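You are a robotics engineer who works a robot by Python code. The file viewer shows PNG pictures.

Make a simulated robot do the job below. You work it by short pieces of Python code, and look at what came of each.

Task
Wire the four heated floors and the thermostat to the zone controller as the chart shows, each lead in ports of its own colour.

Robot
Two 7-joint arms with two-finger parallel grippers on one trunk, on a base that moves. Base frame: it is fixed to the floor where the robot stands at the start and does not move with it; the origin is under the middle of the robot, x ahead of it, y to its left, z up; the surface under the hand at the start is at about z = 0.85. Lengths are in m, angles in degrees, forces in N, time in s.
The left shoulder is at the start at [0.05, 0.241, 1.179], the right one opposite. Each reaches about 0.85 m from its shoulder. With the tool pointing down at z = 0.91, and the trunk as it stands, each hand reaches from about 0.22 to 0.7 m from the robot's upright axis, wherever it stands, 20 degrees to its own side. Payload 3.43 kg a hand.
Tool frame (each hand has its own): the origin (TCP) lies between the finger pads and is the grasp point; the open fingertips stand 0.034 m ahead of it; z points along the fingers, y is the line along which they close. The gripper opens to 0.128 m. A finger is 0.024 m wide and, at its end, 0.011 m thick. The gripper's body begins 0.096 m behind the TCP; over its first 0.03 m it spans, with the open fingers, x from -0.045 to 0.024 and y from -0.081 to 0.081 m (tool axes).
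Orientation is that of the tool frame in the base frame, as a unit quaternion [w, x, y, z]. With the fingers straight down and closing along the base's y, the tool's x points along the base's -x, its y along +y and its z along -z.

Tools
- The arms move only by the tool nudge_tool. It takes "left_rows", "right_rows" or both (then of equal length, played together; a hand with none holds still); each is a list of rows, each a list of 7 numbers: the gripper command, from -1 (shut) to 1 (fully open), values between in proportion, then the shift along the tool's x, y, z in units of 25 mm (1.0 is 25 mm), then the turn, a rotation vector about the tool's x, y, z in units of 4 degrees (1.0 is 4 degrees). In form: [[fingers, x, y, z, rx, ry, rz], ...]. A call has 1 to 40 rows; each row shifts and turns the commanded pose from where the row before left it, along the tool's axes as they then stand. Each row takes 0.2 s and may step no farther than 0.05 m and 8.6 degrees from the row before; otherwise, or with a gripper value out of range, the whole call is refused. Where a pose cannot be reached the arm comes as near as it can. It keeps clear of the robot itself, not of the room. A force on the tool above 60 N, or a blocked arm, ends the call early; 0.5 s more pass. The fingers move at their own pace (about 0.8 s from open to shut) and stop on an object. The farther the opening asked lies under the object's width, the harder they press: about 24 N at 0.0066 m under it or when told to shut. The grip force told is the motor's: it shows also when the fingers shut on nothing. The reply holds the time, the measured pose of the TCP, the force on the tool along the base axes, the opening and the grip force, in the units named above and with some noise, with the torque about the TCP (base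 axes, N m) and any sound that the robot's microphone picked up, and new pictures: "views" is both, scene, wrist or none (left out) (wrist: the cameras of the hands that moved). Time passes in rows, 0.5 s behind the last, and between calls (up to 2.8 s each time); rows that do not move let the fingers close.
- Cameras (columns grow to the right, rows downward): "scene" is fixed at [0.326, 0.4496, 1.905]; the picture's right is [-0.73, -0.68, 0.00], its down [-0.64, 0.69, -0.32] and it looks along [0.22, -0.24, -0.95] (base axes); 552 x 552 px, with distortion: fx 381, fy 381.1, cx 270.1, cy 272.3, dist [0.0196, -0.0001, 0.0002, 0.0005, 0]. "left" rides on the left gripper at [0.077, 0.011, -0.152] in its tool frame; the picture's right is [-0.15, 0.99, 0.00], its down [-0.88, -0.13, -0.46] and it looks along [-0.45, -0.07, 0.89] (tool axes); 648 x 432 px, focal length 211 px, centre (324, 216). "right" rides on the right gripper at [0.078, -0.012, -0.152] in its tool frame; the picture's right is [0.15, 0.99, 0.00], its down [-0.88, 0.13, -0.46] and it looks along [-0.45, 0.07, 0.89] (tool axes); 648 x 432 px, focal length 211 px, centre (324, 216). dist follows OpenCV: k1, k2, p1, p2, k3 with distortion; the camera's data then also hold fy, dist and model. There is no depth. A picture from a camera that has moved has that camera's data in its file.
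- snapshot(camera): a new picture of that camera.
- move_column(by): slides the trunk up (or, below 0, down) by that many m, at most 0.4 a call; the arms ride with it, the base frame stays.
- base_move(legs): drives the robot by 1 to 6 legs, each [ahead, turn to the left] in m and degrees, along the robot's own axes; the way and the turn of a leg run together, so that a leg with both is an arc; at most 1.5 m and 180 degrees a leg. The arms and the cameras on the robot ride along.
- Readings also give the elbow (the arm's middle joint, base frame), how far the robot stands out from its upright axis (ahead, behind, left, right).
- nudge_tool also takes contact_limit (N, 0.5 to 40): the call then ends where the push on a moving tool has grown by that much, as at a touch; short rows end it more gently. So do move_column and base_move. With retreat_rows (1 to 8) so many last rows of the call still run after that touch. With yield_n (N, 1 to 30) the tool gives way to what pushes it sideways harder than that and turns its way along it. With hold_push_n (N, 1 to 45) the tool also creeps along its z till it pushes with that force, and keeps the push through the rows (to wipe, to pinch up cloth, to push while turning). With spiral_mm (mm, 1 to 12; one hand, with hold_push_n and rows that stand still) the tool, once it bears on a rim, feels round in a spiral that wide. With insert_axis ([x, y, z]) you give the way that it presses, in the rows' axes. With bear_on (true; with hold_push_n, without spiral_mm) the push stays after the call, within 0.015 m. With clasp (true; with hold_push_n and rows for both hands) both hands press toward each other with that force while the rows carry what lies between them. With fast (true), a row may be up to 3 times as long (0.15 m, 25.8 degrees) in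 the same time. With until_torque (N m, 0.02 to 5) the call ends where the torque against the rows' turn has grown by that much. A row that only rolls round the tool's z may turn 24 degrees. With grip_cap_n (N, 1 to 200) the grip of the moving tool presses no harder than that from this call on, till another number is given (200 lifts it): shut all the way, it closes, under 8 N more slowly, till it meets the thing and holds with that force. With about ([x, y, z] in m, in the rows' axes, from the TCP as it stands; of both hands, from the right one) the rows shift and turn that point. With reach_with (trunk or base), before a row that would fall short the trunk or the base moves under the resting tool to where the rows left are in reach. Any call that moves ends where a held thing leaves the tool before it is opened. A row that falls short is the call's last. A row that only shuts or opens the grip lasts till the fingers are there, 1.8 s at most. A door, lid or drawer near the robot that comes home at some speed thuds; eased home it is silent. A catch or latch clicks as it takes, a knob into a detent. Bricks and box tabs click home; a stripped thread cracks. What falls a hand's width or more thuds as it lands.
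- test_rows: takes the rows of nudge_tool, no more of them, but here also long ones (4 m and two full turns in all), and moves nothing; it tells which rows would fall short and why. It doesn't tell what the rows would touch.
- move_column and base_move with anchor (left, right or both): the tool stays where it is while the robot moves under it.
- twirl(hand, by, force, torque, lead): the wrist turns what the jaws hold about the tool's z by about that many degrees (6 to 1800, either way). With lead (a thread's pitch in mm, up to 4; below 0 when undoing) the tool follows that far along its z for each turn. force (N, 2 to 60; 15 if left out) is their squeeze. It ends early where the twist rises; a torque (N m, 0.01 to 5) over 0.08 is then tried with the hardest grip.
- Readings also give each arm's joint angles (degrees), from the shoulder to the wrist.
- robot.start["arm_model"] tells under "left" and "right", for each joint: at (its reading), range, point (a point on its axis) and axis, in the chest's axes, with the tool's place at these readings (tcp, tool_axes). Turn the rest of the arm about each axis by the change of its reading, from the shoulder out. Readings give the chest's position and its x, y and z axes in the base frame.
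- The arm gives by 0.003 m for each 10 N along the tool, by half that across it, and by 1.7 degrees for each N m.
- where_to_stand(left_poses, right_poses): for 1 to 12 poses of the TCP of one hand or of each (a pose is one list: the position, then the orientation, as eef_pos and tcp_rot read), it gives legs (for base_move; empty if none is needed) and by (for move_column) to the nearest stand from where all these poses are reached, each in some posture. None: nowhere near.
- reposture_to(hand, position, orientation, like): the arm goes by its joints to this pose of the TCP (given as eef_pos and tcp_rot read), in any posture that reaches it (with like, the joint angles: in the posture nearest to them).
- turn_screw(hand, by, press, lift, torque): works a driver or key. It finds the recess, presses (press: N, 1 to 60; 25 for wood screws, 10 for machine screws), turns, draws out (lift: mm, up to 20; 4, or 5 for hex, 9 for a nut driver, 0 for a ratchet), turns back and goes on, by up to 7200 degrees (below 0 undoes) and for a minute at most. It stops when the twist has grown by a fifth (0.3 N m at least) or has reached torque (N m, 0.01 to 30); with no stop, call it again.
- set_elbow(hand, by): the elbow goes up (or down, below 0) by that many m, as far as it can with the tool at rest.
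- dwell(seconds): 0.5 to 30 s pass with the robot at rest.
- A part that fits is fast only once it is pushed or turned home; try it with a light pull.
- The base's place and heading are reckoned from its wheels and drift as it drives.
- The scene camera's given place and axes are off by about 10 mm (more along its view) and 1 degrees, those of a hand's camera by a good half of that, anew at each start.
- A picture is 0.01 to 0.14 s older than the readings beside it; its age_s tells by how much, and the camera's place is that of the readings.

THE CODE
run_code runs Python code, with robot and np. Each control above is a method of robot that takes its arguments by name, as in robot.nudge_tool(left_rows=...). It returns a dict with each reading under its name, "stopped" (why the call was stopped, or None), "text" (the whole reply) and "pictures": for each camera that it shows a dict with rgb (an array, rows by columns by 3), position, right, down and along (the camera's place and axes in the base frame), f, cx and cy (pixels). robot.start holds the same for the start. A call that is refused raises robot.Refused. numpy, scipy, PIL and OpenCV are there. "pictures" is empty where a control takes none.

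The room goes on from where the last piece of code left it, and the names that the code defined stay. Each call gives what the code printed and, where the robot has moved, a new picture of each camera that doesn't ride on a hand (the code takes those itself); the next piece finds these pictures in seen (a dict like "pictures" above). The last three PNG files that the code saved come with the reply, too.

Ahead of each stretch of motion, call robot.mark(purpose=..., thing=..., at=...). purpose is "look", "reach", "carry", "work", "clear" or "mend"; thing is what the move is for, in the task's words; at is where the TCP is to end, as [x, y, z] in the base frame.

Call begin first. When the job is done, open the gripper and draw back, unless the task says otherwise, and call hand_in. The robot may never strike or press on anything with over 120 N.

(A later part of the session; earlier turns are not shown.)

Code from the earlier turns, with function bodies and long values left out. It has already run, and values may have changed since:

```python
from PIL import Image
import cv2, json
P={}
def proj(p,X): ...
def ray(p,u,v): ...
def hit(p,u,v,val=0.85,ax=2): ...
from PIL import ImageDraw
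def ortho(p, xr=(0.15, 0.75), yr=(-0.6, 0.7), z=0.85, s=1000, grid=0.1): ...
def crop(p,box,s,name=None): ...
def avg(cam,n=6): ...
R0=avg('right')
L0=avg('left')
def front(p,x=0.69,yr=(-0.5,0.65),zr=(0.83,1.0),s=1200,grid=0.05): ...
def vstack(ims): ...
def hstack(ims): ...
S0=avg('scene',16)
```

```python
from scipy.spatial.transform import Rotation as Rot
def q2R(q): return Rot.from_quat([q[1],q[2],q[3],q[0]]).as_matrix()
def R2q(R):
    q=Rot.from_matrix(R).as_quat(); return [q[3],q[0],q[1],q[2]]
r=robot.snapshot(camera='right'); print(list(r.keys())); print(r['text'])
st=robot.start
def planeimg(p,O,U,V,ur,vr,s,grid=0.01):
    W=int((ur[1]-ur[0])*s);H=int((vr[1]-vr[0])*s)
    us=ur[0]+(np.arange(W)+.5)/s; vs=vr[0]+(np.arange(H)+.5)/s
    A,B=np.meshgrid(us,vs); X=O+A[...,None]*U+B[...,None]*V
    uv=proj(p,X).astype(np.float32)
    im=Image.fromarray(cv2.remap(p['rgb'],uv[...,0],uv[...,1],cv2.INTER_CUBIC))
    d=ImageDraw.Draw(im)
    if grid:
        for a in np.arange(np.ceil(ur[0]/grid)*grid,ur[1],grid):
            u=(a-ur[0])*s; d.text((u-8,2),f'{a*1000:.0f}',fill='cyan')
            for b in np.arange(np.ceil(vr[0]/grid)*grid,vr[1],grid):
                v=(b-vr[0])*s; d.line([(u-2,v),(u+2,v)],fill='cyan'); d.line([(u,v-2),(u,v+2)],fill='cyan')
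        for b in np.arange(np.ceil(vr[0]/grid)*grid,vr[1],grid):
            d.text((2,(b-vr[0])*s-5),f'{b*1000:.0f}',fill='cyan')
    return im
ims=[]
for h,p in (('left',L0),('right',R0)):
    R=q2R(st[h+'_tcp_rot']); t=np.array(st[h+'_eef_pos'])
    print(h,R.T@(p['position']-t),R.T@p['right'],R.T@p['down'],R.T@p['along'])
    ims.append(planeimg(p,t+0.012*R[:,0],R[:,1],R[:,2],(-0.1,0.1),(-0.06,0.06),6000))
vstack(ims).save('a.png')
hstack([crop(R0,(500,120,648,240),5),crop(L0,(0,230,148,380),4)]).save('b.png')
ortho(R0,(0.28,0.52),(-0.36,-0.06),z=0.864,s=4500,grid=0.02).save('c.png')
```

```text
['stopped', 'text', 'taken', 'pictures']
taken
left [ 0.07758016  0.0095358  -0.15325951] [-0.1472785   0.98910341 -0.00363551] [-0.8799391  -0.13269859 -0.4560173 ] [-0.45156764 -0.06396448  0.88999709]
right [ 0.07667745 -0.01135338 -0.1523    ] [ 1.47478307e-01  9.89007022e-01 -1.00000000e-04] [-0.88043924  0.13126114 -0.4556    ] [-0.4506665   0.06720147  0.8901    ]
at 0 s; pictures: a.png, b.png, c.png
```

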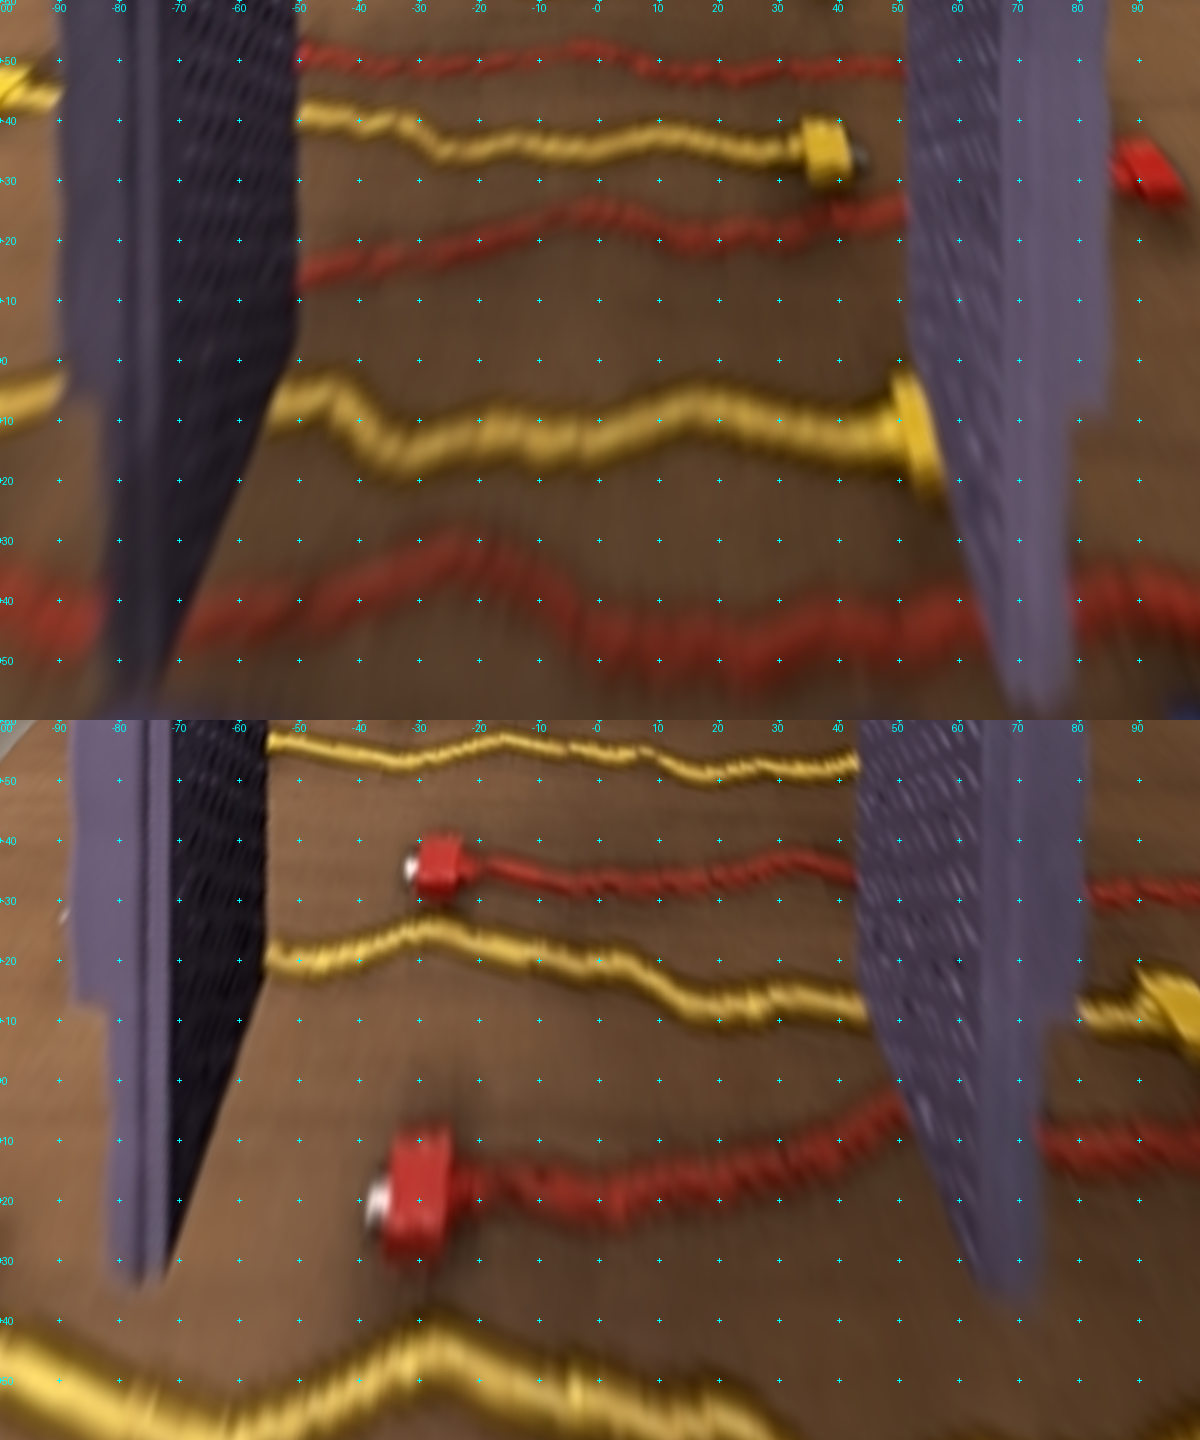

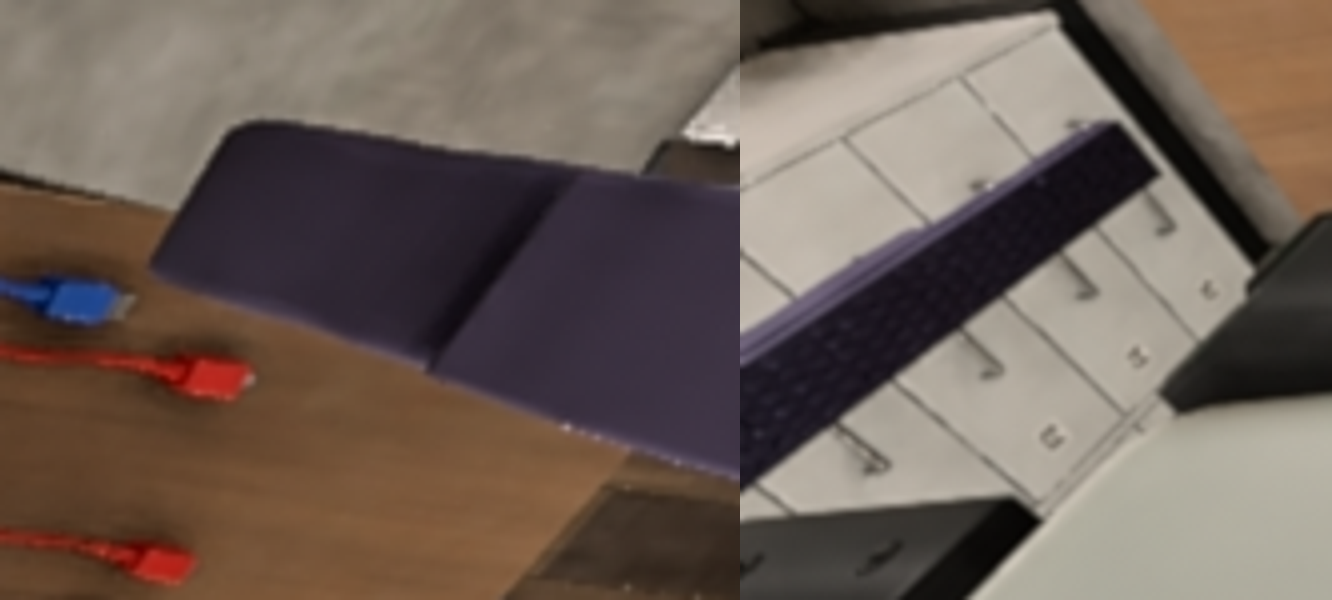

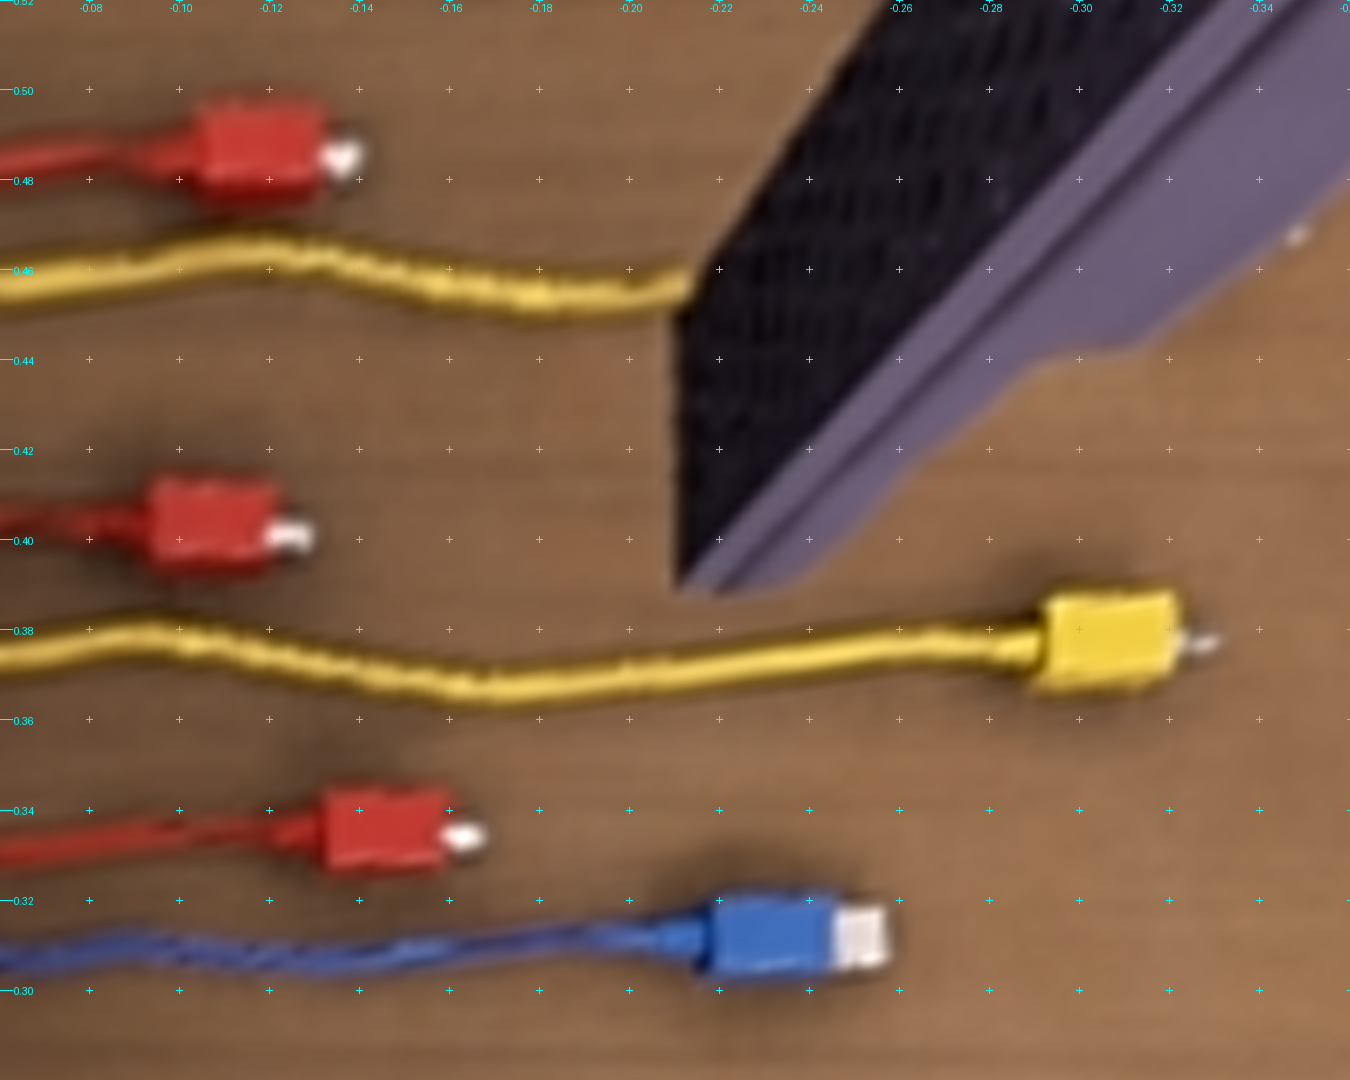

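```python
from scipy.optimize import least_squares
AM=st['arm_model']
def fk(h,q):
    m=AM[h]; R=np.eye(3); t=np.zeros(3); pts=[]
    for i in range(7):
        a=np.array(m['axis'][i]); a/=np.linalg.norm(a); p=np.array(m['point'][i])
        pts.append(R@p+t)
        Ri=Rot.from_rotvec(a*np.radians(q[i]-m['at'][i])).as_matrix()
        t=t+R@(p-Ri@p); R=R@Ri
    return R@np.array(m['tcp'])+t, R@np.array(m['tool_axes']).T, pts
def Rtool(yaw,tilt):
    # yaw: heading of the plug's pin (deg), tilt: fingers lean toward the pin from straight down
    R0_=np.array([[-1,0,0],[0,1,0],[0,0,-1.]])
    return Rot.from_euler('z',yaw,degrees=True).as_matrix()@Rot.from_euler('y',-tilt,degrees=True).as_matrix()@R0_
def ik(h,pos,R,stand,q0=None):
    bx,by,hd,cz=stand; Rb=Rot.from_euler('z',hd,degrees=True).as_matrix()
    p=Rb.T@(np.array(pos)-np.array([bx,by,cz])); Rr=Rb.T@R
    rg=np.array(AM[h]['range']); q0=np.clip(np.array(AM[h]['at'] if q0 is None else q0),rg[:,0]+3.1,rg[:,1]-3.1)
    def f(q):
        t,Rq,_=fk(h,q)
        return np.r_[(t-p)*1000,Rot.from_matrix(Rq@Rr.T).as_rotvec()*300,(q-q0)*0.01]
    s=least_squares(f,q0,bounds=(rg[:,0]+3,rg[:,1]-3),max_nfev=60)
    return s.x,np.linalg.norm(s.fun[:6])
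def tcp_for(c,yaw,tilt):
    R=Rtool(yaw,tilt); return np.array(c)-0.030*R[:,2],R
ports={'slR':.557,'slY':.506,'clR':.414,'clY':.363,'z1R':.273,'z1Y':.241,'z2R':.203,'z2Y':.170,'z3R':.131,'z3Y':.098,'z4R':.060,'z4Y':.027,'stat':-.011,'maR':-.095,'maY':-.146,'moR':-.237,'moY':-.287,'th':-.395}
leads={1:('R',(0.645,0.455),(0.625,-0.188)),2:('Y',(0.605,0.475),(0.575,-0.166)),3:('Y',(0.536,0.351),(0.544,-0.29)),4:('R',(0.483,0.522),(0.488,-0.119)),5:('Y',(0.442,0.315),(0.47,-0.325)),6:('R',(0.434,0.532),(0.404,-0.108)),7:('Y',(0.363,0.335),(0.379,-0.306)),8:('R',(0.333,0.496),(0.336,-0.145)),9:('B',(0.307,0.409),(0.313,-0.232))}
import time
for stand,tilt in [((0,0,0,1.179),25),((0.07,0.01,15,1.179),25),((0.06,0.08,0,1.179),25),((0.05,0.10,10,1.179),25)]:
    print(stand,tilt)
    for h,names in (('left',['slR','clR','z3R','stat']),('right',['z1R','z2R','maR','th'])):
        for n in names:
            q,e=ik(h,*tcp_for((0.668,ports[n],0.885),0,tilt),stand); print(' ',h,n,q.round(0),round(e,1))
    for h,i,yaw in (('left',1,90),('right',2,-90)):
        for k in (1,4,5,8,9):
            q,e=ik(h,*tcp_for((*leads[k][i],0.857),yaw,tilt),stand); print(' ',h,k,q.round(0),round(e,1))
```

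```text
(0, 0, 0, 1.179) 25
  left slR [  93.   57. -109.   60.  -90.   50. -169.] 52.9
  left clR [  86.   50.  -93.   65.  -97.   59. -163.] 0.0
  left z3R [  90.   22. -101.   71. -107.   64. -125.] 0.0
  left stat [  91.   -2. -105.   51. -101.   65. -121.] 0.0
  right z1R [  82.  -20.  -90.   43. -121.   63. -113.] 120.1
  right z2R [  83.  -20.  -90.   38. -119.   66. -118.] 72.2
  right maR [  87.   17.  -96.   68. -110.   68. -124.] 0.0
  right th [  82.   50.  -86.   67. -102.   62. -161.] 0.0
  left 1 [  85.   18. -111.   17.  -96.   80.  -87.] 0.0
  left 4 [  86.   63.  -99.   87. -114.   88.  -63.] 0.0
  left 5 [  86.   46. -100.  105. -108.  101.  -29.] 0.0
  left 8 [  81.   86.  -97.  123. -119.   93.  -50.] 0.0
  left 9 [  80.   77.  -98.  134. -117.  101.  -31.] 0.0
  right 1 [  85.   -4. -103.   25. -103.   93.  -60.] 0.0
  right 4 [  85.    9.  -99.   77. -102.  103.  -22.] 0.0
  right 5 [  82.   44.  -94.   98. -112.  102.  -36.] 0.0
  right 8 [ 81.  21. -97. 115. -99. 109.   5.] 0.0
  right 9 [  77.   39.  -94.  129. -105.  112.    1.] 0.0
(0.07, 0.01, 15, 1.179) 25
  left slR [  92.   43. -107.   62.  -90.   51. -169.] 43.9
  left clR [  87.   36.  -95.   68.  -98.   59. -160.] 0.0
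  left z3R [  91.    5. -102.   72. -106.   64. -122.] 0.0
  left stat [  92.  -19. -107.   50.  -99.   64. -120.] 0.0
  right z1R [  84.  -20.  -90.   34. -119.   76. -108.] 15.1
  right z2R [  90.   -6. -101.   55. -109.   75.  -99.] 0.0
  right maR [  84.   50.  -92.  107. -120.   78. -104.] 0.0
  right th [  80.   90.  -90.  100. -104.   58. -150.] 0.0
  left 1 [  87.    7. -111.   29.  -98.   81.  -80.] 0.0
  left 4 [  87.   48. -101.   90. -114.   89.  -61.] 0.0
  left 5 [  87.   29. -102.  106. -107.  101.  -26.] 0.0
  left 8 [  81.   70.  -97.  125. -120.   96.  -48.] 0.0
  left 9 [  80.   60.  -98.  136. -118.  104.  -29.] 0.0
  right 1 [  83.   41.  -94.   87. -107.  103.  -29.] 0.0
  right 4 [  80.   36.  -94.  111. -101.  109.    1.] 0.0
  right 5 [  75.   78.  -92.  129. -112.  103.  -23.] 0.0
  right 8 [ 76.  35. -97. 139. -97. 110.  32.] 0.0
  right 9 [  70.   50.  -97.  141. -102.  112.   21.] 48.9
(0.06, 0.08, 0, 1.179) 25
  left slR [  84.   65.  -91.   75.  -96.   59. -167.] 0.0
  left clR [  86.   56.  -94.   90. -108.   63. -141.] 0.0
  left z3R [  91.   16. -102.   82. -111.   70. -108.] 0.0
  left stat [  93.  -11. -107.   56. -102.   68. -108.] 0.0
  right z1R [  83.  -20.  -90.   45. -120.   73. -111.] 39.6
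  right z2R [  89.  -17. -102.   46. -106.   71. -112.] 0.0
  right maR [  85.   37.  -93.   92. -116.   71. -120.] 0.0
  right th [  78.   65.  -83.   76.  -99.   61. -167.] 0.0
  left 1 [  89.   32. -106.   63. -105.   89.  -57.] 0.0
  left 4 [  84.   66.  -98.  108. -115.   96.  -46.] 0.0
  left 5 [  85.   36. -100.  115. -104.  105.  -10.] 0.0
  left 8 [  78.   83.  -99.  140. -119.  100.  -30.] 0.0
  left 9 [  97.   57. -121.  141. -107.   97.   -4.] 21.6
  right 1 [  86.   24.  -98.   68. -108.   97.  -45.] 0.0
  right 4 [  82.   28.  -95.  102. -105.  107.  -16.] 0.0
  right 5 [  78.   63.  -91.  112. -115.  101.  -40.] 0.0
  right 8 [  77.   37.  -96.  135. -104.  112.    9.] 0.0
  right 9 [  71.   57.  -93.  141. -112.  112.   -5.] 15.1
(0.05, 0.1, 10, 1.179) 25
  left slR [  90.   43. -100.   63.  -90.   56. -169.] 1.4
  left clR [  88.   35.  -97.   76. -104.   61. -144.] 0.0
  left z3R [  92.   -4. -105.   61. -103.   65. -118.] 0.0
  left stat [  82.  -20.  -90.   48. -119.   70. -118.] 36.7
  right z1R [  89.  -13. -102.   44. -107.   72. -108.] 0.0
  right z2R [  89.    3. -100.   66. -111.   74. -102.] 0.0
  right maR [  83.   55.  -90.  101. -117.   72. -119.] 0.0
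  right th [ 106.   80. -118.   80.  -90.   53. -169.] 3.3
  left 1 [  88.    6. -110.   35.  -98.   85.  -68.] 0.0
  left 4 [  87.   45. -101.   96. -112.   94.  -47.] 0.0
  left 5 [  89.   18. -103.  101. -101.  101.  -17.] 0.0
  left 8 [  81.   61.  -98.  131. -116.  103.  -29.] 0.0
  left 9 [  80.   45.  -99.  136. -110.  109.   -8.] 0.0
  right 1 [  83.   43.  -95.   80. -110.   99.  -42.] 0.0
  right 4 [  79.   45.  -92.  111. -106.  108.  -14.] 0.0
  right 5 [  77.   81.  -91.  118. -115.   97.  -42.] 0.0
  right 8 [  73.   53.  -94.  141. -105.  112.   10.] 7.6
  right 9 [ 115.   64. -144.  141. -105.   89.   -4.] 41.1
at 0 s; pictures: none, as the robot has not moved
```

```python
np.set_printoptions(precision=4,suppress=True,linewidth=170)
for c in ('left','right'):
    for i in range(4):
        p=robot.snapshot(camera=c)['pictures'][c]; print(c,p['position'],p['right'],p['along'])
def rows_between(p0,R0,way,step=0.04,rstep=7.5):
    """way: list of (pos,R,grip[,n]); straight pieces"""
    rows=[]; p=np.array(p0,float); R=R0.copy()
    for w in way:
        p1,R1,g=w[:3]; rv=Rot.from_matrix(R.T@R1).as_rotvec()
        n=w[3] if len(w)>3 else max(1,int(np.ceil(max(np.linalg.norm(p1-p)/step,np.degrees(np.linalg.norm(rv))/rstep))))
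        dp=(np.array(p1)-p)/n
        for i in range(n):
            rows.append([float(g),*map(float,R.T@dp/0.025),*map(float,np.degrees(rv/n)/4)])
            R=R@Rot.from_rotvec(rv/n).as_matrix(); p=p+dp
    return rows
TILT=28
pl,Rl=np.array(st['left_eef_pos']),q2R(st['left_tcp_rot']); pr,Rr=np.array(st['right_eef_pos']),q2R(st['right_tcp_rot'])
a=tcp_for((*leads[1][1],0.857),90,TILT); b=tcp_for((*leads[1][2],0.857),-90,TILT)
c=tcp_for((0.668,0.06,0.885),0,TILT); d=tcp_for((0.668,-0.095,0.885),0,TILT)
print(robot.test_rows(left_rows=rows_between(pl,Rl,[(a[0]+[0,0,.06],a[1],0,16),(*a,0,2),(*c,0,16)]))['text'])
print(robot.test_rows(right_rows=rows_between(pr,Rr,[(b[0]+[0,0,.06],b[1],0,16),(*b,0,2),(*d,0,16)]))['text'])
```

```text
left [0.1611 0.2004 1.3519] [ 0.1453  0.9894 -0.0023] [ 0.4517 -0.0684 -0.8896]
left [0.1611 0.2004 1.3519] [ 0.1453  0.9894 -0.0023] [ 0.4517 -0.0684 -0.8896]
left [0.1611 0.2004 1.3519] [ 0.1453  0.9894 -0.0023] [ 0.4517 -0.0684 -0.8896]
left [0.1611 0.2004 1.3519] [ 0.1453  0.9894 -0.0023] [ 0.4517 -0.0684 -0.8896]
right [ 0.2247 -0.0544  1.3345] [-0.1455  0.9893  0.0001] [ 0.4508  0.0663 -0.8901]
right [ 0.2247 -0.0544  1.3345] [-0.1455  0.9893  0.0001] [ 0.4508  0.0663 -0.8901]
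right [ 0.2247 -0.0544  1.3345] [-0.1455  0.9893  0.0001] [ 0.4508  0.0663 -0.8901]
right [ 0.2247 -0.0544  1.3345] [-0.1455  0.9893  0.0001] [ 0.4508  0.0663 -0.8901]
every row is in reach
every row is in reach
at 0 s; pictures: scene
```

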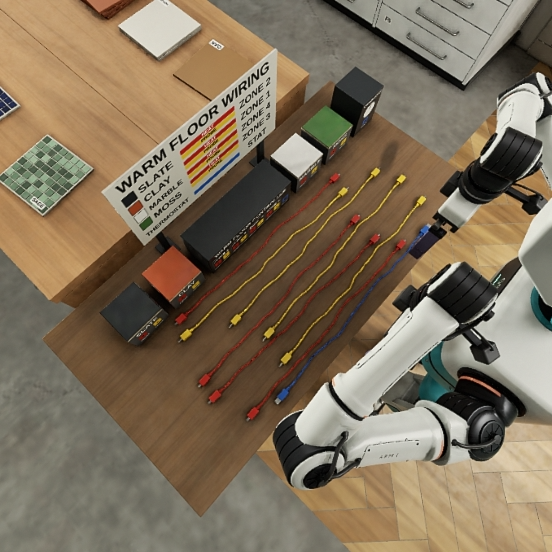

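```python
LOG=[]; VIEWS=[]; MS={'left':[],'right':[]}; LAST={}
def camR(p):
    M=np.stack([p['right'],p['down'],p['along']],1); U,_,Vt=np.linalg.svd(M); return U@Vt
def addmount(h,r,p):
    R=q2R(r[h+'_tcp_rot']); t=np.array(r[h+'_eef_pos'])
    MS[h].append((R.T@(p['position']-t),R.T@camR(p)))
def mount(h):
    if h in globals().get('MFIX',{}): return MFIX[h]
    return np.mean([m[0] for m in MS[h]],0), Rot.from_matrix([m[1] for m in MS[h]]).mean().as_matrix()
addmount('left',st,L0); addmount('right',st,R0)
def toolpose(h,p=None):
    if p is None: p=robot.snapshot(camera=h)['pictures'][h]
    t,Rm=mount(h); R=camR(p)@Rm.T
    return p['position']-R@t,R
def G(w): return float(np.clip(w/0.064-1,-1,1))
def ypt(R):
    # yaw of pin, tilt, roll
    y=R[:,1]; yaw=np.degrees(np.arctan2(-y[0],y[1])); f=np.array([np.cos(np.radians(yaw)),np.sin(np.radians(yaw)),0])
    return np.array([yaw,np.degrees(np.arctan2(R[:,2]@f,-R[2,2])),np.degrees(np.arcsin(y[2]))])
def report(r,hands=('left','right')):
    LAST['r']=r; LOG.append({k:v for k,v in r.items() if k!='pictures'})
    print('t',r['t'],'stopped:',r['stopped'],'chest',r.get('chest position'))
    known=('t:','left_','right_','trunk travel','robot x','stands out','chest')
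    for l in r['text'].split('\n'):
        if not l.startswith(known): print('  >>',l)
    for h in ('left','right'):
        p=robot.snapshot(camera=h)['pictures'][h]; addmount(h,r,p)
        if h in hands:
            t,R=toolpose(h,p)
            print(' ',h,t,ypt(R).round(2),'F',r[h+'_force'],'w',r[h+'_gripper_width'],'g',r[h+'_grip_force'],'q',r[h+'_joint angles'])
def go(left=None,right=None,test=True,**kw):
    rows={}
    for h,w in (('left',left),('right',right)):
        if w is not None: rows[h+'_rows']=rows_between(*toolpose(h),w)
    n=max(len(v) for v in rows.values())
    for k,v in rows.items():
        while len(v)<n: v.append([v[-1][0],0,0,0,0,0,0])
    if test:
        tx=robot.test_rows(**rows)['text']
        if 'every row is in reach' not in tx or 'short' in tx:
            print('TEST:',tx); raise RuntimeError('not in reach')
    r=robot.nudge_tool(**rows,views='none',**kw)
    report(r,[k[:-5] for k in rows]); return r
def view(h,tag,n=4):
    p=avg(h,n); p['hand']=h; p['tag']=tag; p['w']=LAST['r'][h+'_gripper_width']; VIEWS.append(p); return p
def show(p,name,s=2,flip=True):
    im=Image.fromarray(p['rgb'])
    if flip: im=im.rotate(180)
    im.resize((im.width*s,im.height*s),Image.BICUBIC).save(name)
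for h,p in (('left',L0),('right',R0)): p['hand']=h; p['tag']='start'; p['w']=0.128; VIEWS.append(p)
robot.mark(purpose='reach',thing='red lead, both plugs',at=[0.645,0.44,0.885])
go(left=[(np.array([0.45,0.27,1.05]),Rtool(12,TILT),G(0.06),8)],right=[(np.array([0.48,-0.07,1.05]),Rtool(-12,TILT),G(0.06),8)])
show(view('left','w1'),'a.png'); show(view('right','w1'),'b.png')
```

```text
t 2.1 stopped: None chest [0.0003, -0.0006, 1.1781]
  >> left joints allow a turn about the tool's z of: [70.0, -280.0]
  >> right joints allow a turn about the tool's z of: [260.0, -90.0]
  left [0.4501 0.2713 1.0499] [11.92 27.93  0.32] F [0.0, 0.0, -0.6] w 0.0596 g 0.1 q [105.3, 63.3, -89.8, 127.9, -103.1, 90.4, -104.5]
  right [ 0.4807 -0.0701  1.0483] [-11.98  27.9    0.15] F [0.1, -0.8, -0.2] w 0.0598 g 0.1 q [109.3, 23.1, -95.8, 109.6, -100.3, 89.6, -81.9]
at 2 s; pictures: scene, a.png, b.png
```

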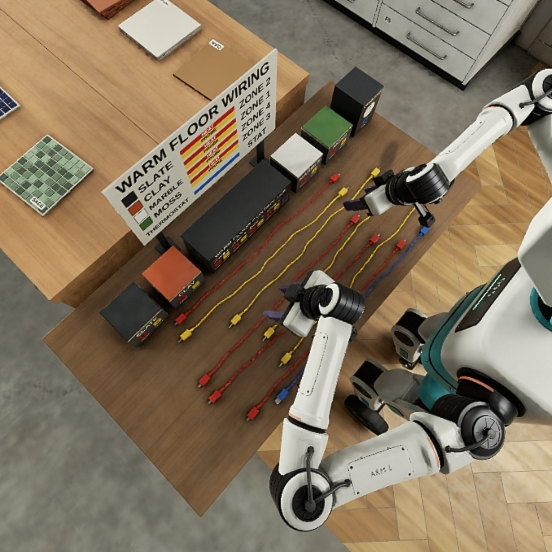

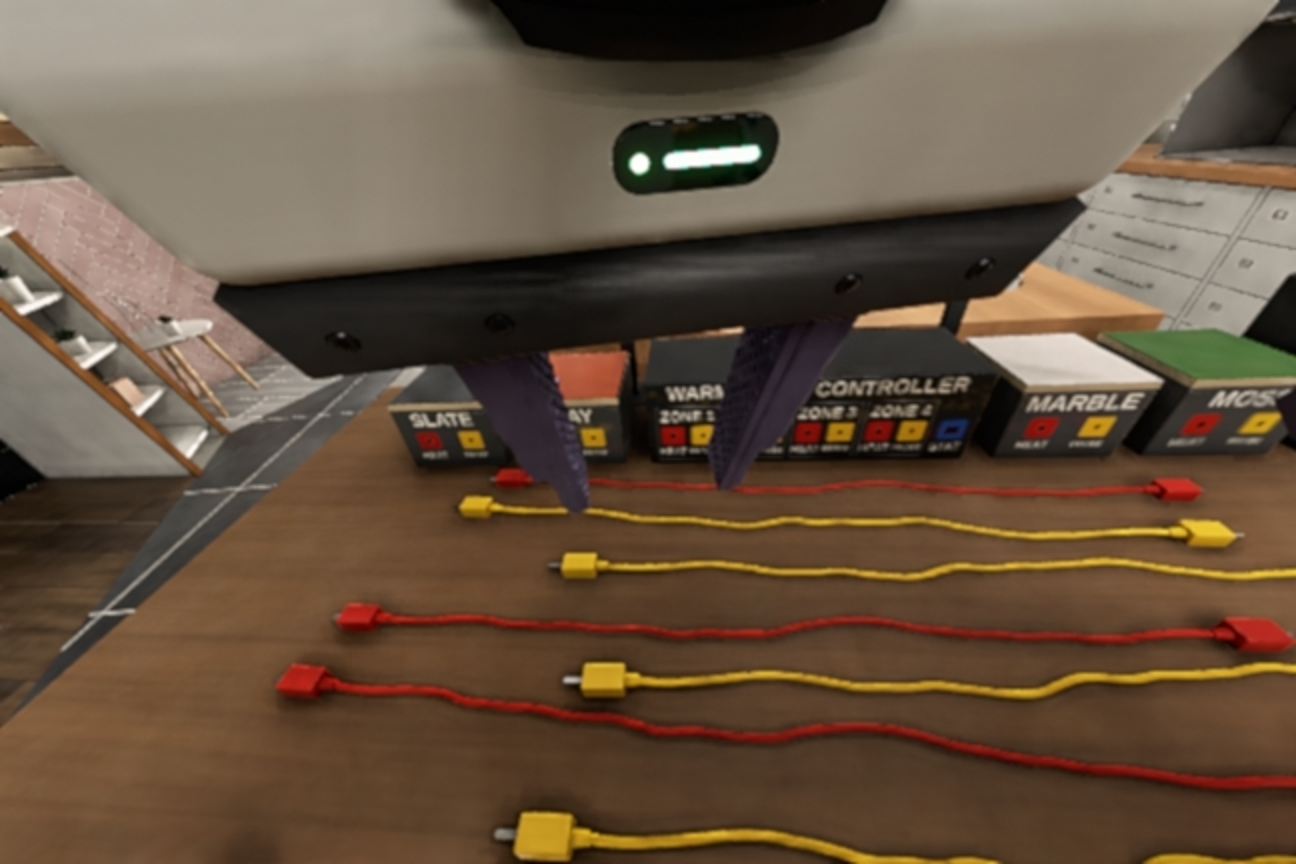

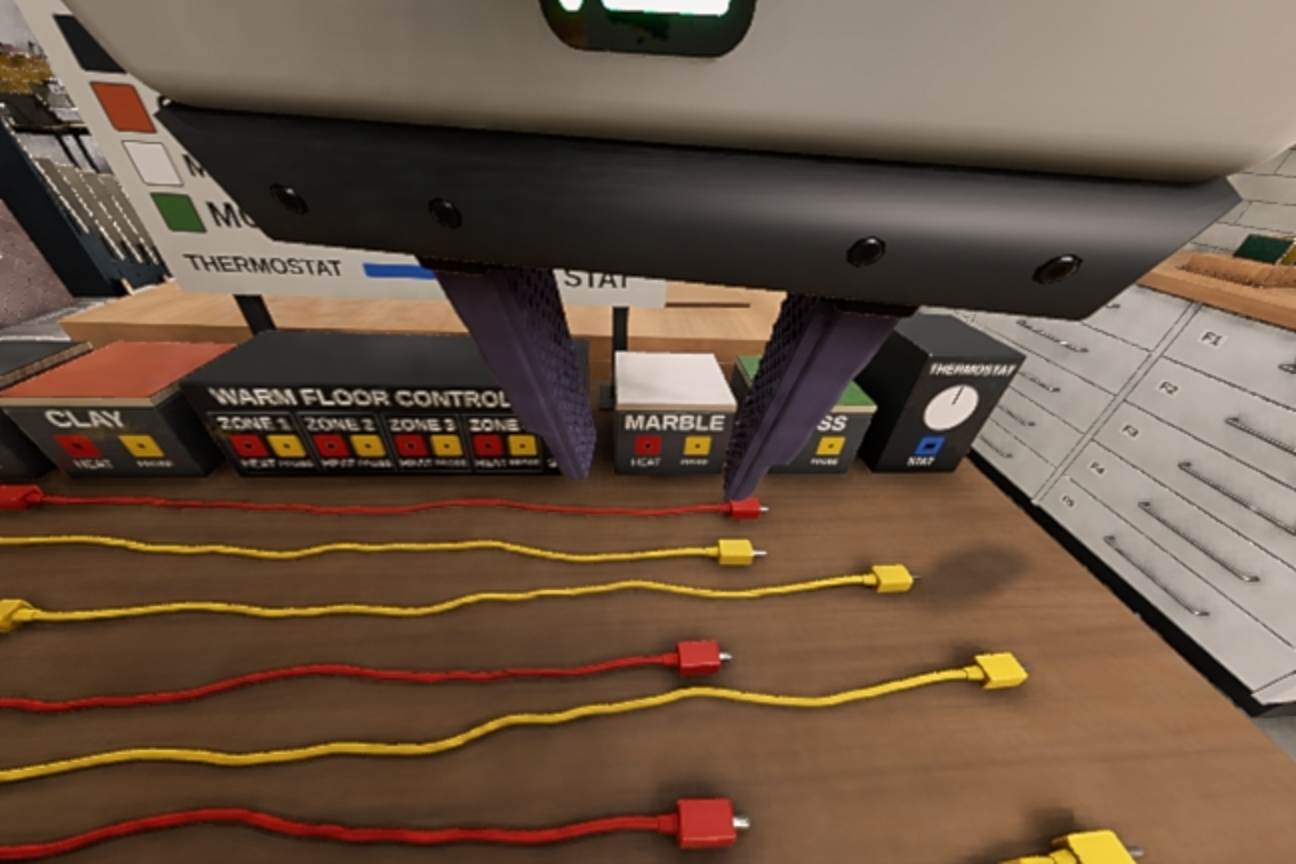

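```python
go(left=[(np.array([0.565,0.365,0.985]),Rtool(52,TILT),G(0.044),6)],right=[(np.array([0.56,-0.13,0.985]),Rtool(-52,TILT),G(0.044),6)])
show(view('left','w2'),'a.png'); show(view('right','w2'),'b.png')
```

```text
t 4.0 stopped: None chest [0.0006, -0.0005, 1.178]
  >> left joints allow a turn about the tool's z of: [90.0, -280.0]
  >> right joints allow a turn about the tool's z of: [240.0, -110.0]
  left [0.5649 0.3657 0.9861] [51.88 28.24 -0.12] F [0.0, -0.5, 0.1] w 0.0438 g 0.1 q [95.9, 50.2, -95.3, 93.4, -114.4, 91.4, -85.3]
  right [ 0.5611 -0.1302  0.9864] [-51.86  28.01  -0.03] F [0.6, 0.0, -0.6] w 0.0439 g 0.1 q [101.4, 15.5, -102.9, 82.7, -102.6, 94.9, -62.3]
at 4 s; pictures: scene, a.png, b.png
```

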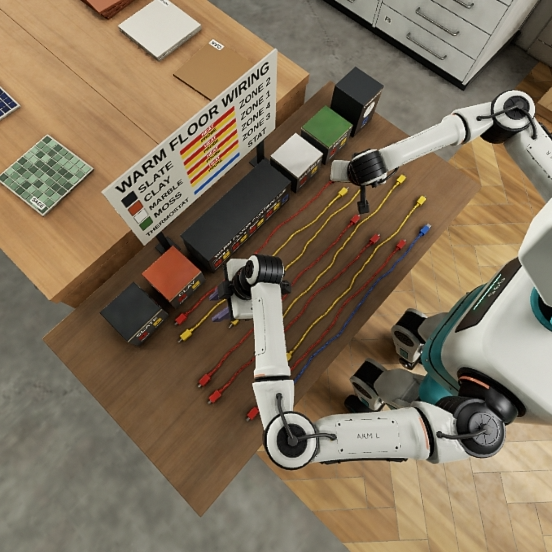

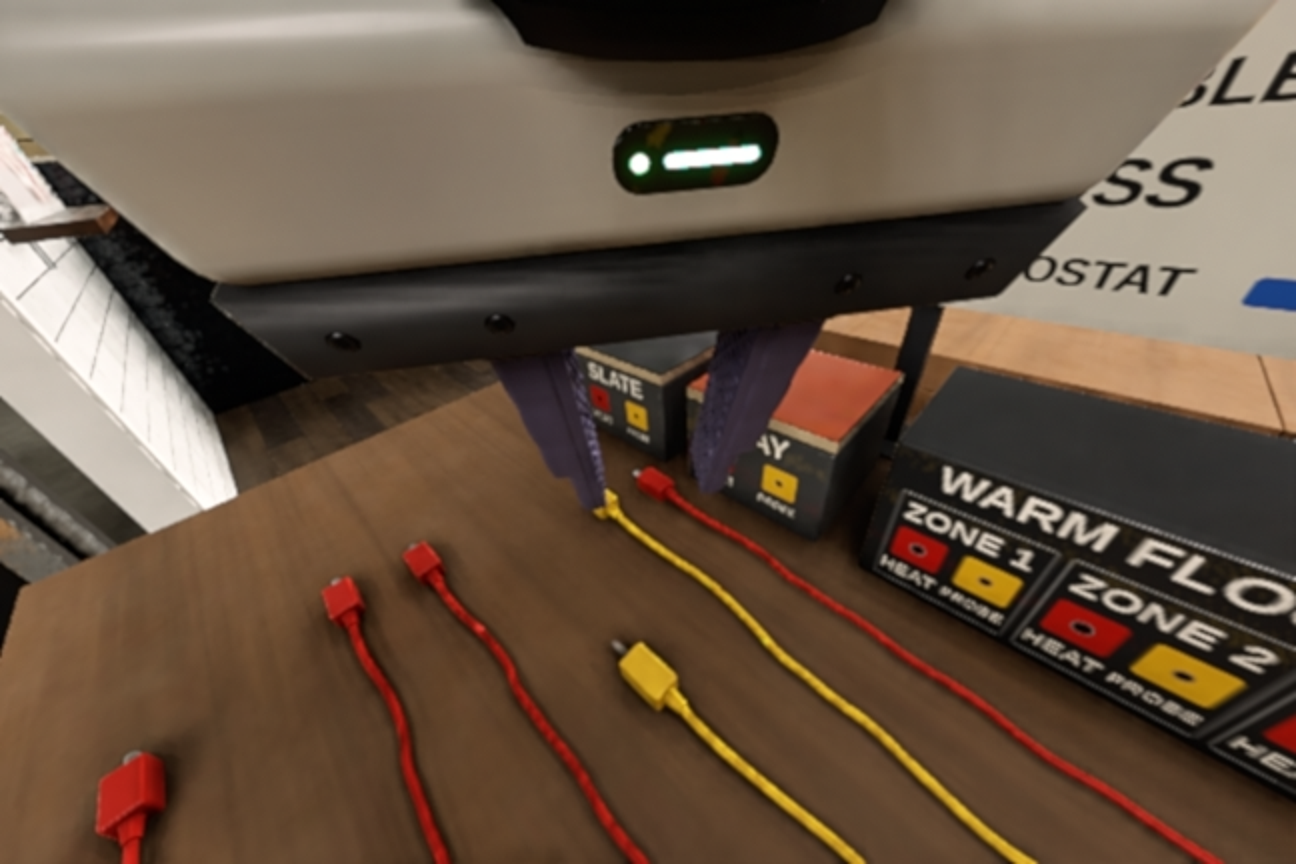

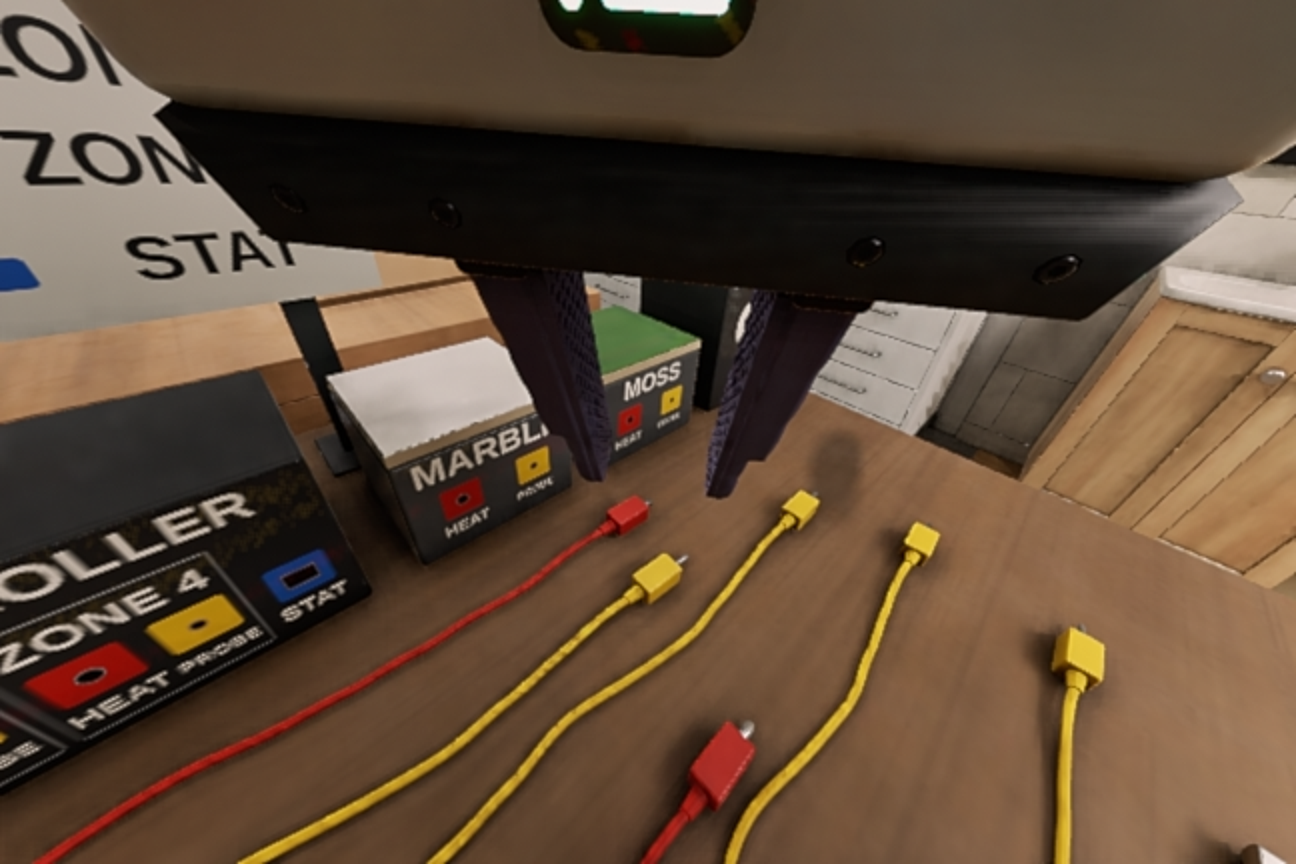

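```python
from scipy import ndimage as ndi
CAL={'left':np.zeros(6),'right':np.zeros(6),'scene':np.zeros(6)}
def cal(p,c=None):
    h=p.get('hand','scene'); c=CAL[h] if c is None else c
    R=camR(p); q=dict(p); q['position']=p['position']+R@c[:3]; R2=R@Rot.from_rotvec(c[3:6]).as_matrix()
    q['right'],q['down'],q['along']=R2[:,0],R2[:,1],R2[:,2]; return q
PORT={k:np.array([0.684,y,0.888]) for k,y in ports.items()}
def pcol(n): return 'B' if n in('stat','th') else n[-1]
def cscore(rgb,c):
    a=rgb.astype(float); r,g,b=a[...,0],a[...,1],a[...,2]
    if c=='R': return r-np.maximum(g,b)-0.6*np.abs(g-b)
    if c=='Y': return np.minimum(r,g)-b-0.5*np.abs(r-g)
    return b-r
def rect(p,O,U,V,hu,hv,s):
    us=(np.arange(int(2*hu*s))+.5)/s-hu; vs=(np.arange(int(2*hv*s))+.5)/s-hv
    A,B=np.meshgrid(us,vs); X=O+A[...,None]*U+B[...,None]*V
    uv=proj(p,X).astype(np.float32)
    return cv2.remap(p['rgb'],uv[...,0],uv[...,1],cv2.INTER_CUBIC),A,B
NY=np.array([0,-1.,0]); NZ=np.array([0,0,-1.])
def findport(p,n,O=None,U=NY):
    q=cal(p); O=PORT[n] if O is None else O
    if (O-q['position'])@q['along']<0.03: return None
    uv=proj(q,O)
    if not(8<uv[0]<p['rgb'].shape[1]-8 and 8<uv[1]<p['rgb'].shape[0]-8): return None
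    s=4000; im,A,B=rect(q,O,U,NZ,0.028,0.028,s)
    sc=cscore(im,pcol(n)); mx=np.percentile(sc[np.hypot(A,B)<0.02],93)
    if mx<22: return None
    lab,k=ndi.label(ndi.binary_fill_holes(sc>mx*0.5)); best=None
    for i in range(1,k+1):
        m=lab==i; ar=m.sum()/s/s*1e6
        a,b=A[m].mean(),B[m].mean()
        if ar>200 and np.hypot(a,b)<0.015 and (best is None or np.hypot(a,b)<np.hypot(best[0],best[1])): best=(a,b,ar,m)
    if best is None: return None
    a,b,ar,m=best; wa,wb=A[m].std()*3.464,B[m].std()*3.464
    inner=(np.abs(A-a)<(0.0085 if pcol(n)=='B' else 0.0055))&(np.abs(B-b)<0.0055)
    ch=im[...,2 if pcol(n)=='B' else 0].astype(float); ring=m&~inner
    hi=np.median(ch[ring]); lo=ch[inner].min(); w=np.clip((hi-ch)-0.35*(hi-lo),0,None)*inner
    ha,hb=(A*w).sum()/max(w.sum(),1e-9),(B*w).sum()/max(w.sum(),1e-9)
    return dict(n=n,uv=proj(q,O+a*U+b*NZ),huv=proj(q,O+ha*U+hb*NZ),off=np.array([a,b])*1000,hoff=np.array([ha-a,hb-b])*1000,size=np.array([wa,wb])*1000,im=im,con=(hi-lo)/hi)
tiles=[]
for i,p in enumerate(VIEWS):
    row=[]
    for n in PORT:
        d=findport(p,n)
        if d is not None:
            print(i,p['hand'],p['tag'],n,d['off'].round(1),d['hoff'].round(1),d['size'].round(1),round(d['con'],2))
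            t=Image.fromarray(d['im']).resize((112,112)); ImageDraw.Draw(t).text((2,2),f'{i} {n}',fill='cyan'); row.append(t)
    if row: tiles.append(hstack(row))
vstack(tiles).save('a.png')
```

```text
1 right start z1R [-0.3  2.5] [-0.1  0.1] [25.5 24. ] 0.11
1 right start z1Y [0.3 2.4] [-0.2  0. ] [24.9 23.6] 0.26
1 right start z2R [1.2 2. ] [-0.1 -0.2] [26.4 23.7] 0.14
1 right start z2Y [1.3 1.9] [-0.6 -0.6] [24.8 23.8] 0.28
1 right start z3R [1.2 1.4] [-0.5  0. ] [25.7 24.3] 0.18
1 right start z3Y [0.6 1.1] [-0.5 -0.1] [24.6 24.5] 0.33
1 right start z4R [1.  0.5] [-0.1  0.3] [25.2 24.1] 0.15
1 right start z4Y [0.5 0.1] [0.3 0.3] [24.8 23.6] 0.3
1 right start stat [1.8 0.2] [-0.5 -0.3] [26.2 24.2] 0.59
1 right start maR [ 2.2 -1.1] [-0.   0.1] [24.9 24. ] 0.17
1 right start maY [ 2.  -1.7] [0.1 0.1] [24.5 23.3] 0.31
1 right start moR [ 2.5 -2.3] [0.  0.3] [24.8 23.9] 0.2
1 right start moY [ 3.4 -3.1] [0.1 0.2] [24.5 23.6] 0.3
2 left w1 slR [-0.5 13.8] [-0.6  0.8] [25.9 23.2] 0.16
2 left w1 slY [ 0.1 13.5] [-0.5  0.5] [25.1 23.4] 0.24
2 left w1 clY [ 1.3 12.3] [-0.   0.8] [24.9 24.5] 0.27
2 left w1 z1R [ 0.6 12.1] [-0.3  0.4] [25.4 24.2] 0.26
2 left w1 z1Y [-1.6 10.7] [2.5 1.3] [20.2 24.9] 0.27
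2 left w1 z3R [ 0.7 10.9] [-0.   0.1] [24.9 25.1] 0.29
2 left w1 z3Y [ 0.1 10.3] [0.1 0.3] [24.9 23.4] 0.29
2 left w1 z4R [0.6 9.9] [-0.   0.7] [24.8 24.7] 0.31
2 left w1 z4Y [-0.4 10.2] [ 0.3 -0.1] [24.4 24.6] 0.31
2 left w1 stat [0.4 9.1] [-0.3  0.9] [24.8 24.6] 0.79
2 left w1 maR [-0.7  8.7] [0.3 0.7] [24.6 23.2] 0.33
2 left w1 maY [-1.7  8.6] [0.1 0.2] [23.9 22.6] 0.31
2 left w1 moR [-3.4  7.8] [0.6 0.4] [24.3 23. ] 0.32
2 left w1 moY [-3.7  7.6] [0.3 0.4] [23.7 22.2] 0.29
3 right w1 clR [-4.7  5.9] [-0.6 -0.3] [25.2 23.7] 0.55
3 right w1 clY [-4.   4.8] [-0.3  0.5] [24.7 23.4] 0.54
3 right w1 z1R [-3.9  4.7] [-0.5  0.1] [24.8 24.8] 0.59
3 right w1 z1Y [-3.   4.3] [-0.2  0.4] [24.6 24.5] 0.56
3 right w1 z2R [-1.7  4.3] [-0.4  0.2] [25.  25.1] 0.58
3 right w1 z2Y [-1.5  3.6] [-0.3  0.7] [24.6 24.4] 0.55
3 right w1 z3R [-1.3  3.5] [-0.2  0.5] [25.  24.6] 0.58
3 right w1 z3Y [-1.1  2.9] [-0.1  1. ] [24.7 24.1] 0.54
3 right w1 z4R [0.2 2.9] [-0.1  0.8] [24.9 24.6] 0.57
3 right w1 z4Y [0.4 2.6] [-0.2  1. ] [24.7 24.1] 0.55
3 right w1 maR [3.7 2.3] [0.  0.5] [25.1 23. ] 0.51
3 right w1 maY [4.4 2.1] [0.2 0.5] [24.7 22.4] 0.5
3 right w1 moY [8.7 1.4] [0.3 0.4] [24.9 22.5] 0.46
3 right w1 th [14.5  1. ] [0.7 0.3] [26.4 24.9] 0.83
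4 left w2 slR [-0.2 12.7] [-0.6  0.6] [26.2 23.5] 0.14
4 left w2 slY [ 0.8 12.2] [-0.6  0.6] [25.5 23.4] 0.26
4 left w2 clY [ 2.  10.8] [-0.1  0.3] [24.6 22.9] 0.52
4 left w2 z1R [0.9 9.8] [-0.   0.3] [24.5 23.7] 0.86
4 left w2 z1Y [1.4 9.5] [-0.   0.3] [24.2 23.6] 0.76
4 left w2 z2R [1.8 9. ] [0.1 0.5] [24.4 23.3] 0.94
4 left w2 z2Y [1.1 8.8] [0.1 0.3] [24.1 23.2] 0.87
5 right w2 z4R [-10.5   7.5] [-0.2  0.3] [25.5 24.1] 1.0
5 right w2 z4Y [-9.5  7.4] [-0.2  0.3] [25.3 24.2] 0.96
5 right w2 stat [-7.3  7.3] [-0.1  0.2] [25.2 24.5] 1.0
5 right w2 maR [-3.3  6.7] [0.1 0.3] [25.6 24.2] 0.94
5 right w2 maY [-1.   6.4] [0.  0.4] [25.3 23.3] 0.7
5 right w2 moR [3.2 6. ] [0.4 0.3] [25.7 24.2] 0.54
5 right w2 moY [6.3 5.7] [0.5 0.4] [25.8 23.6] 0.44
at 4 s; pictures: a.png
```

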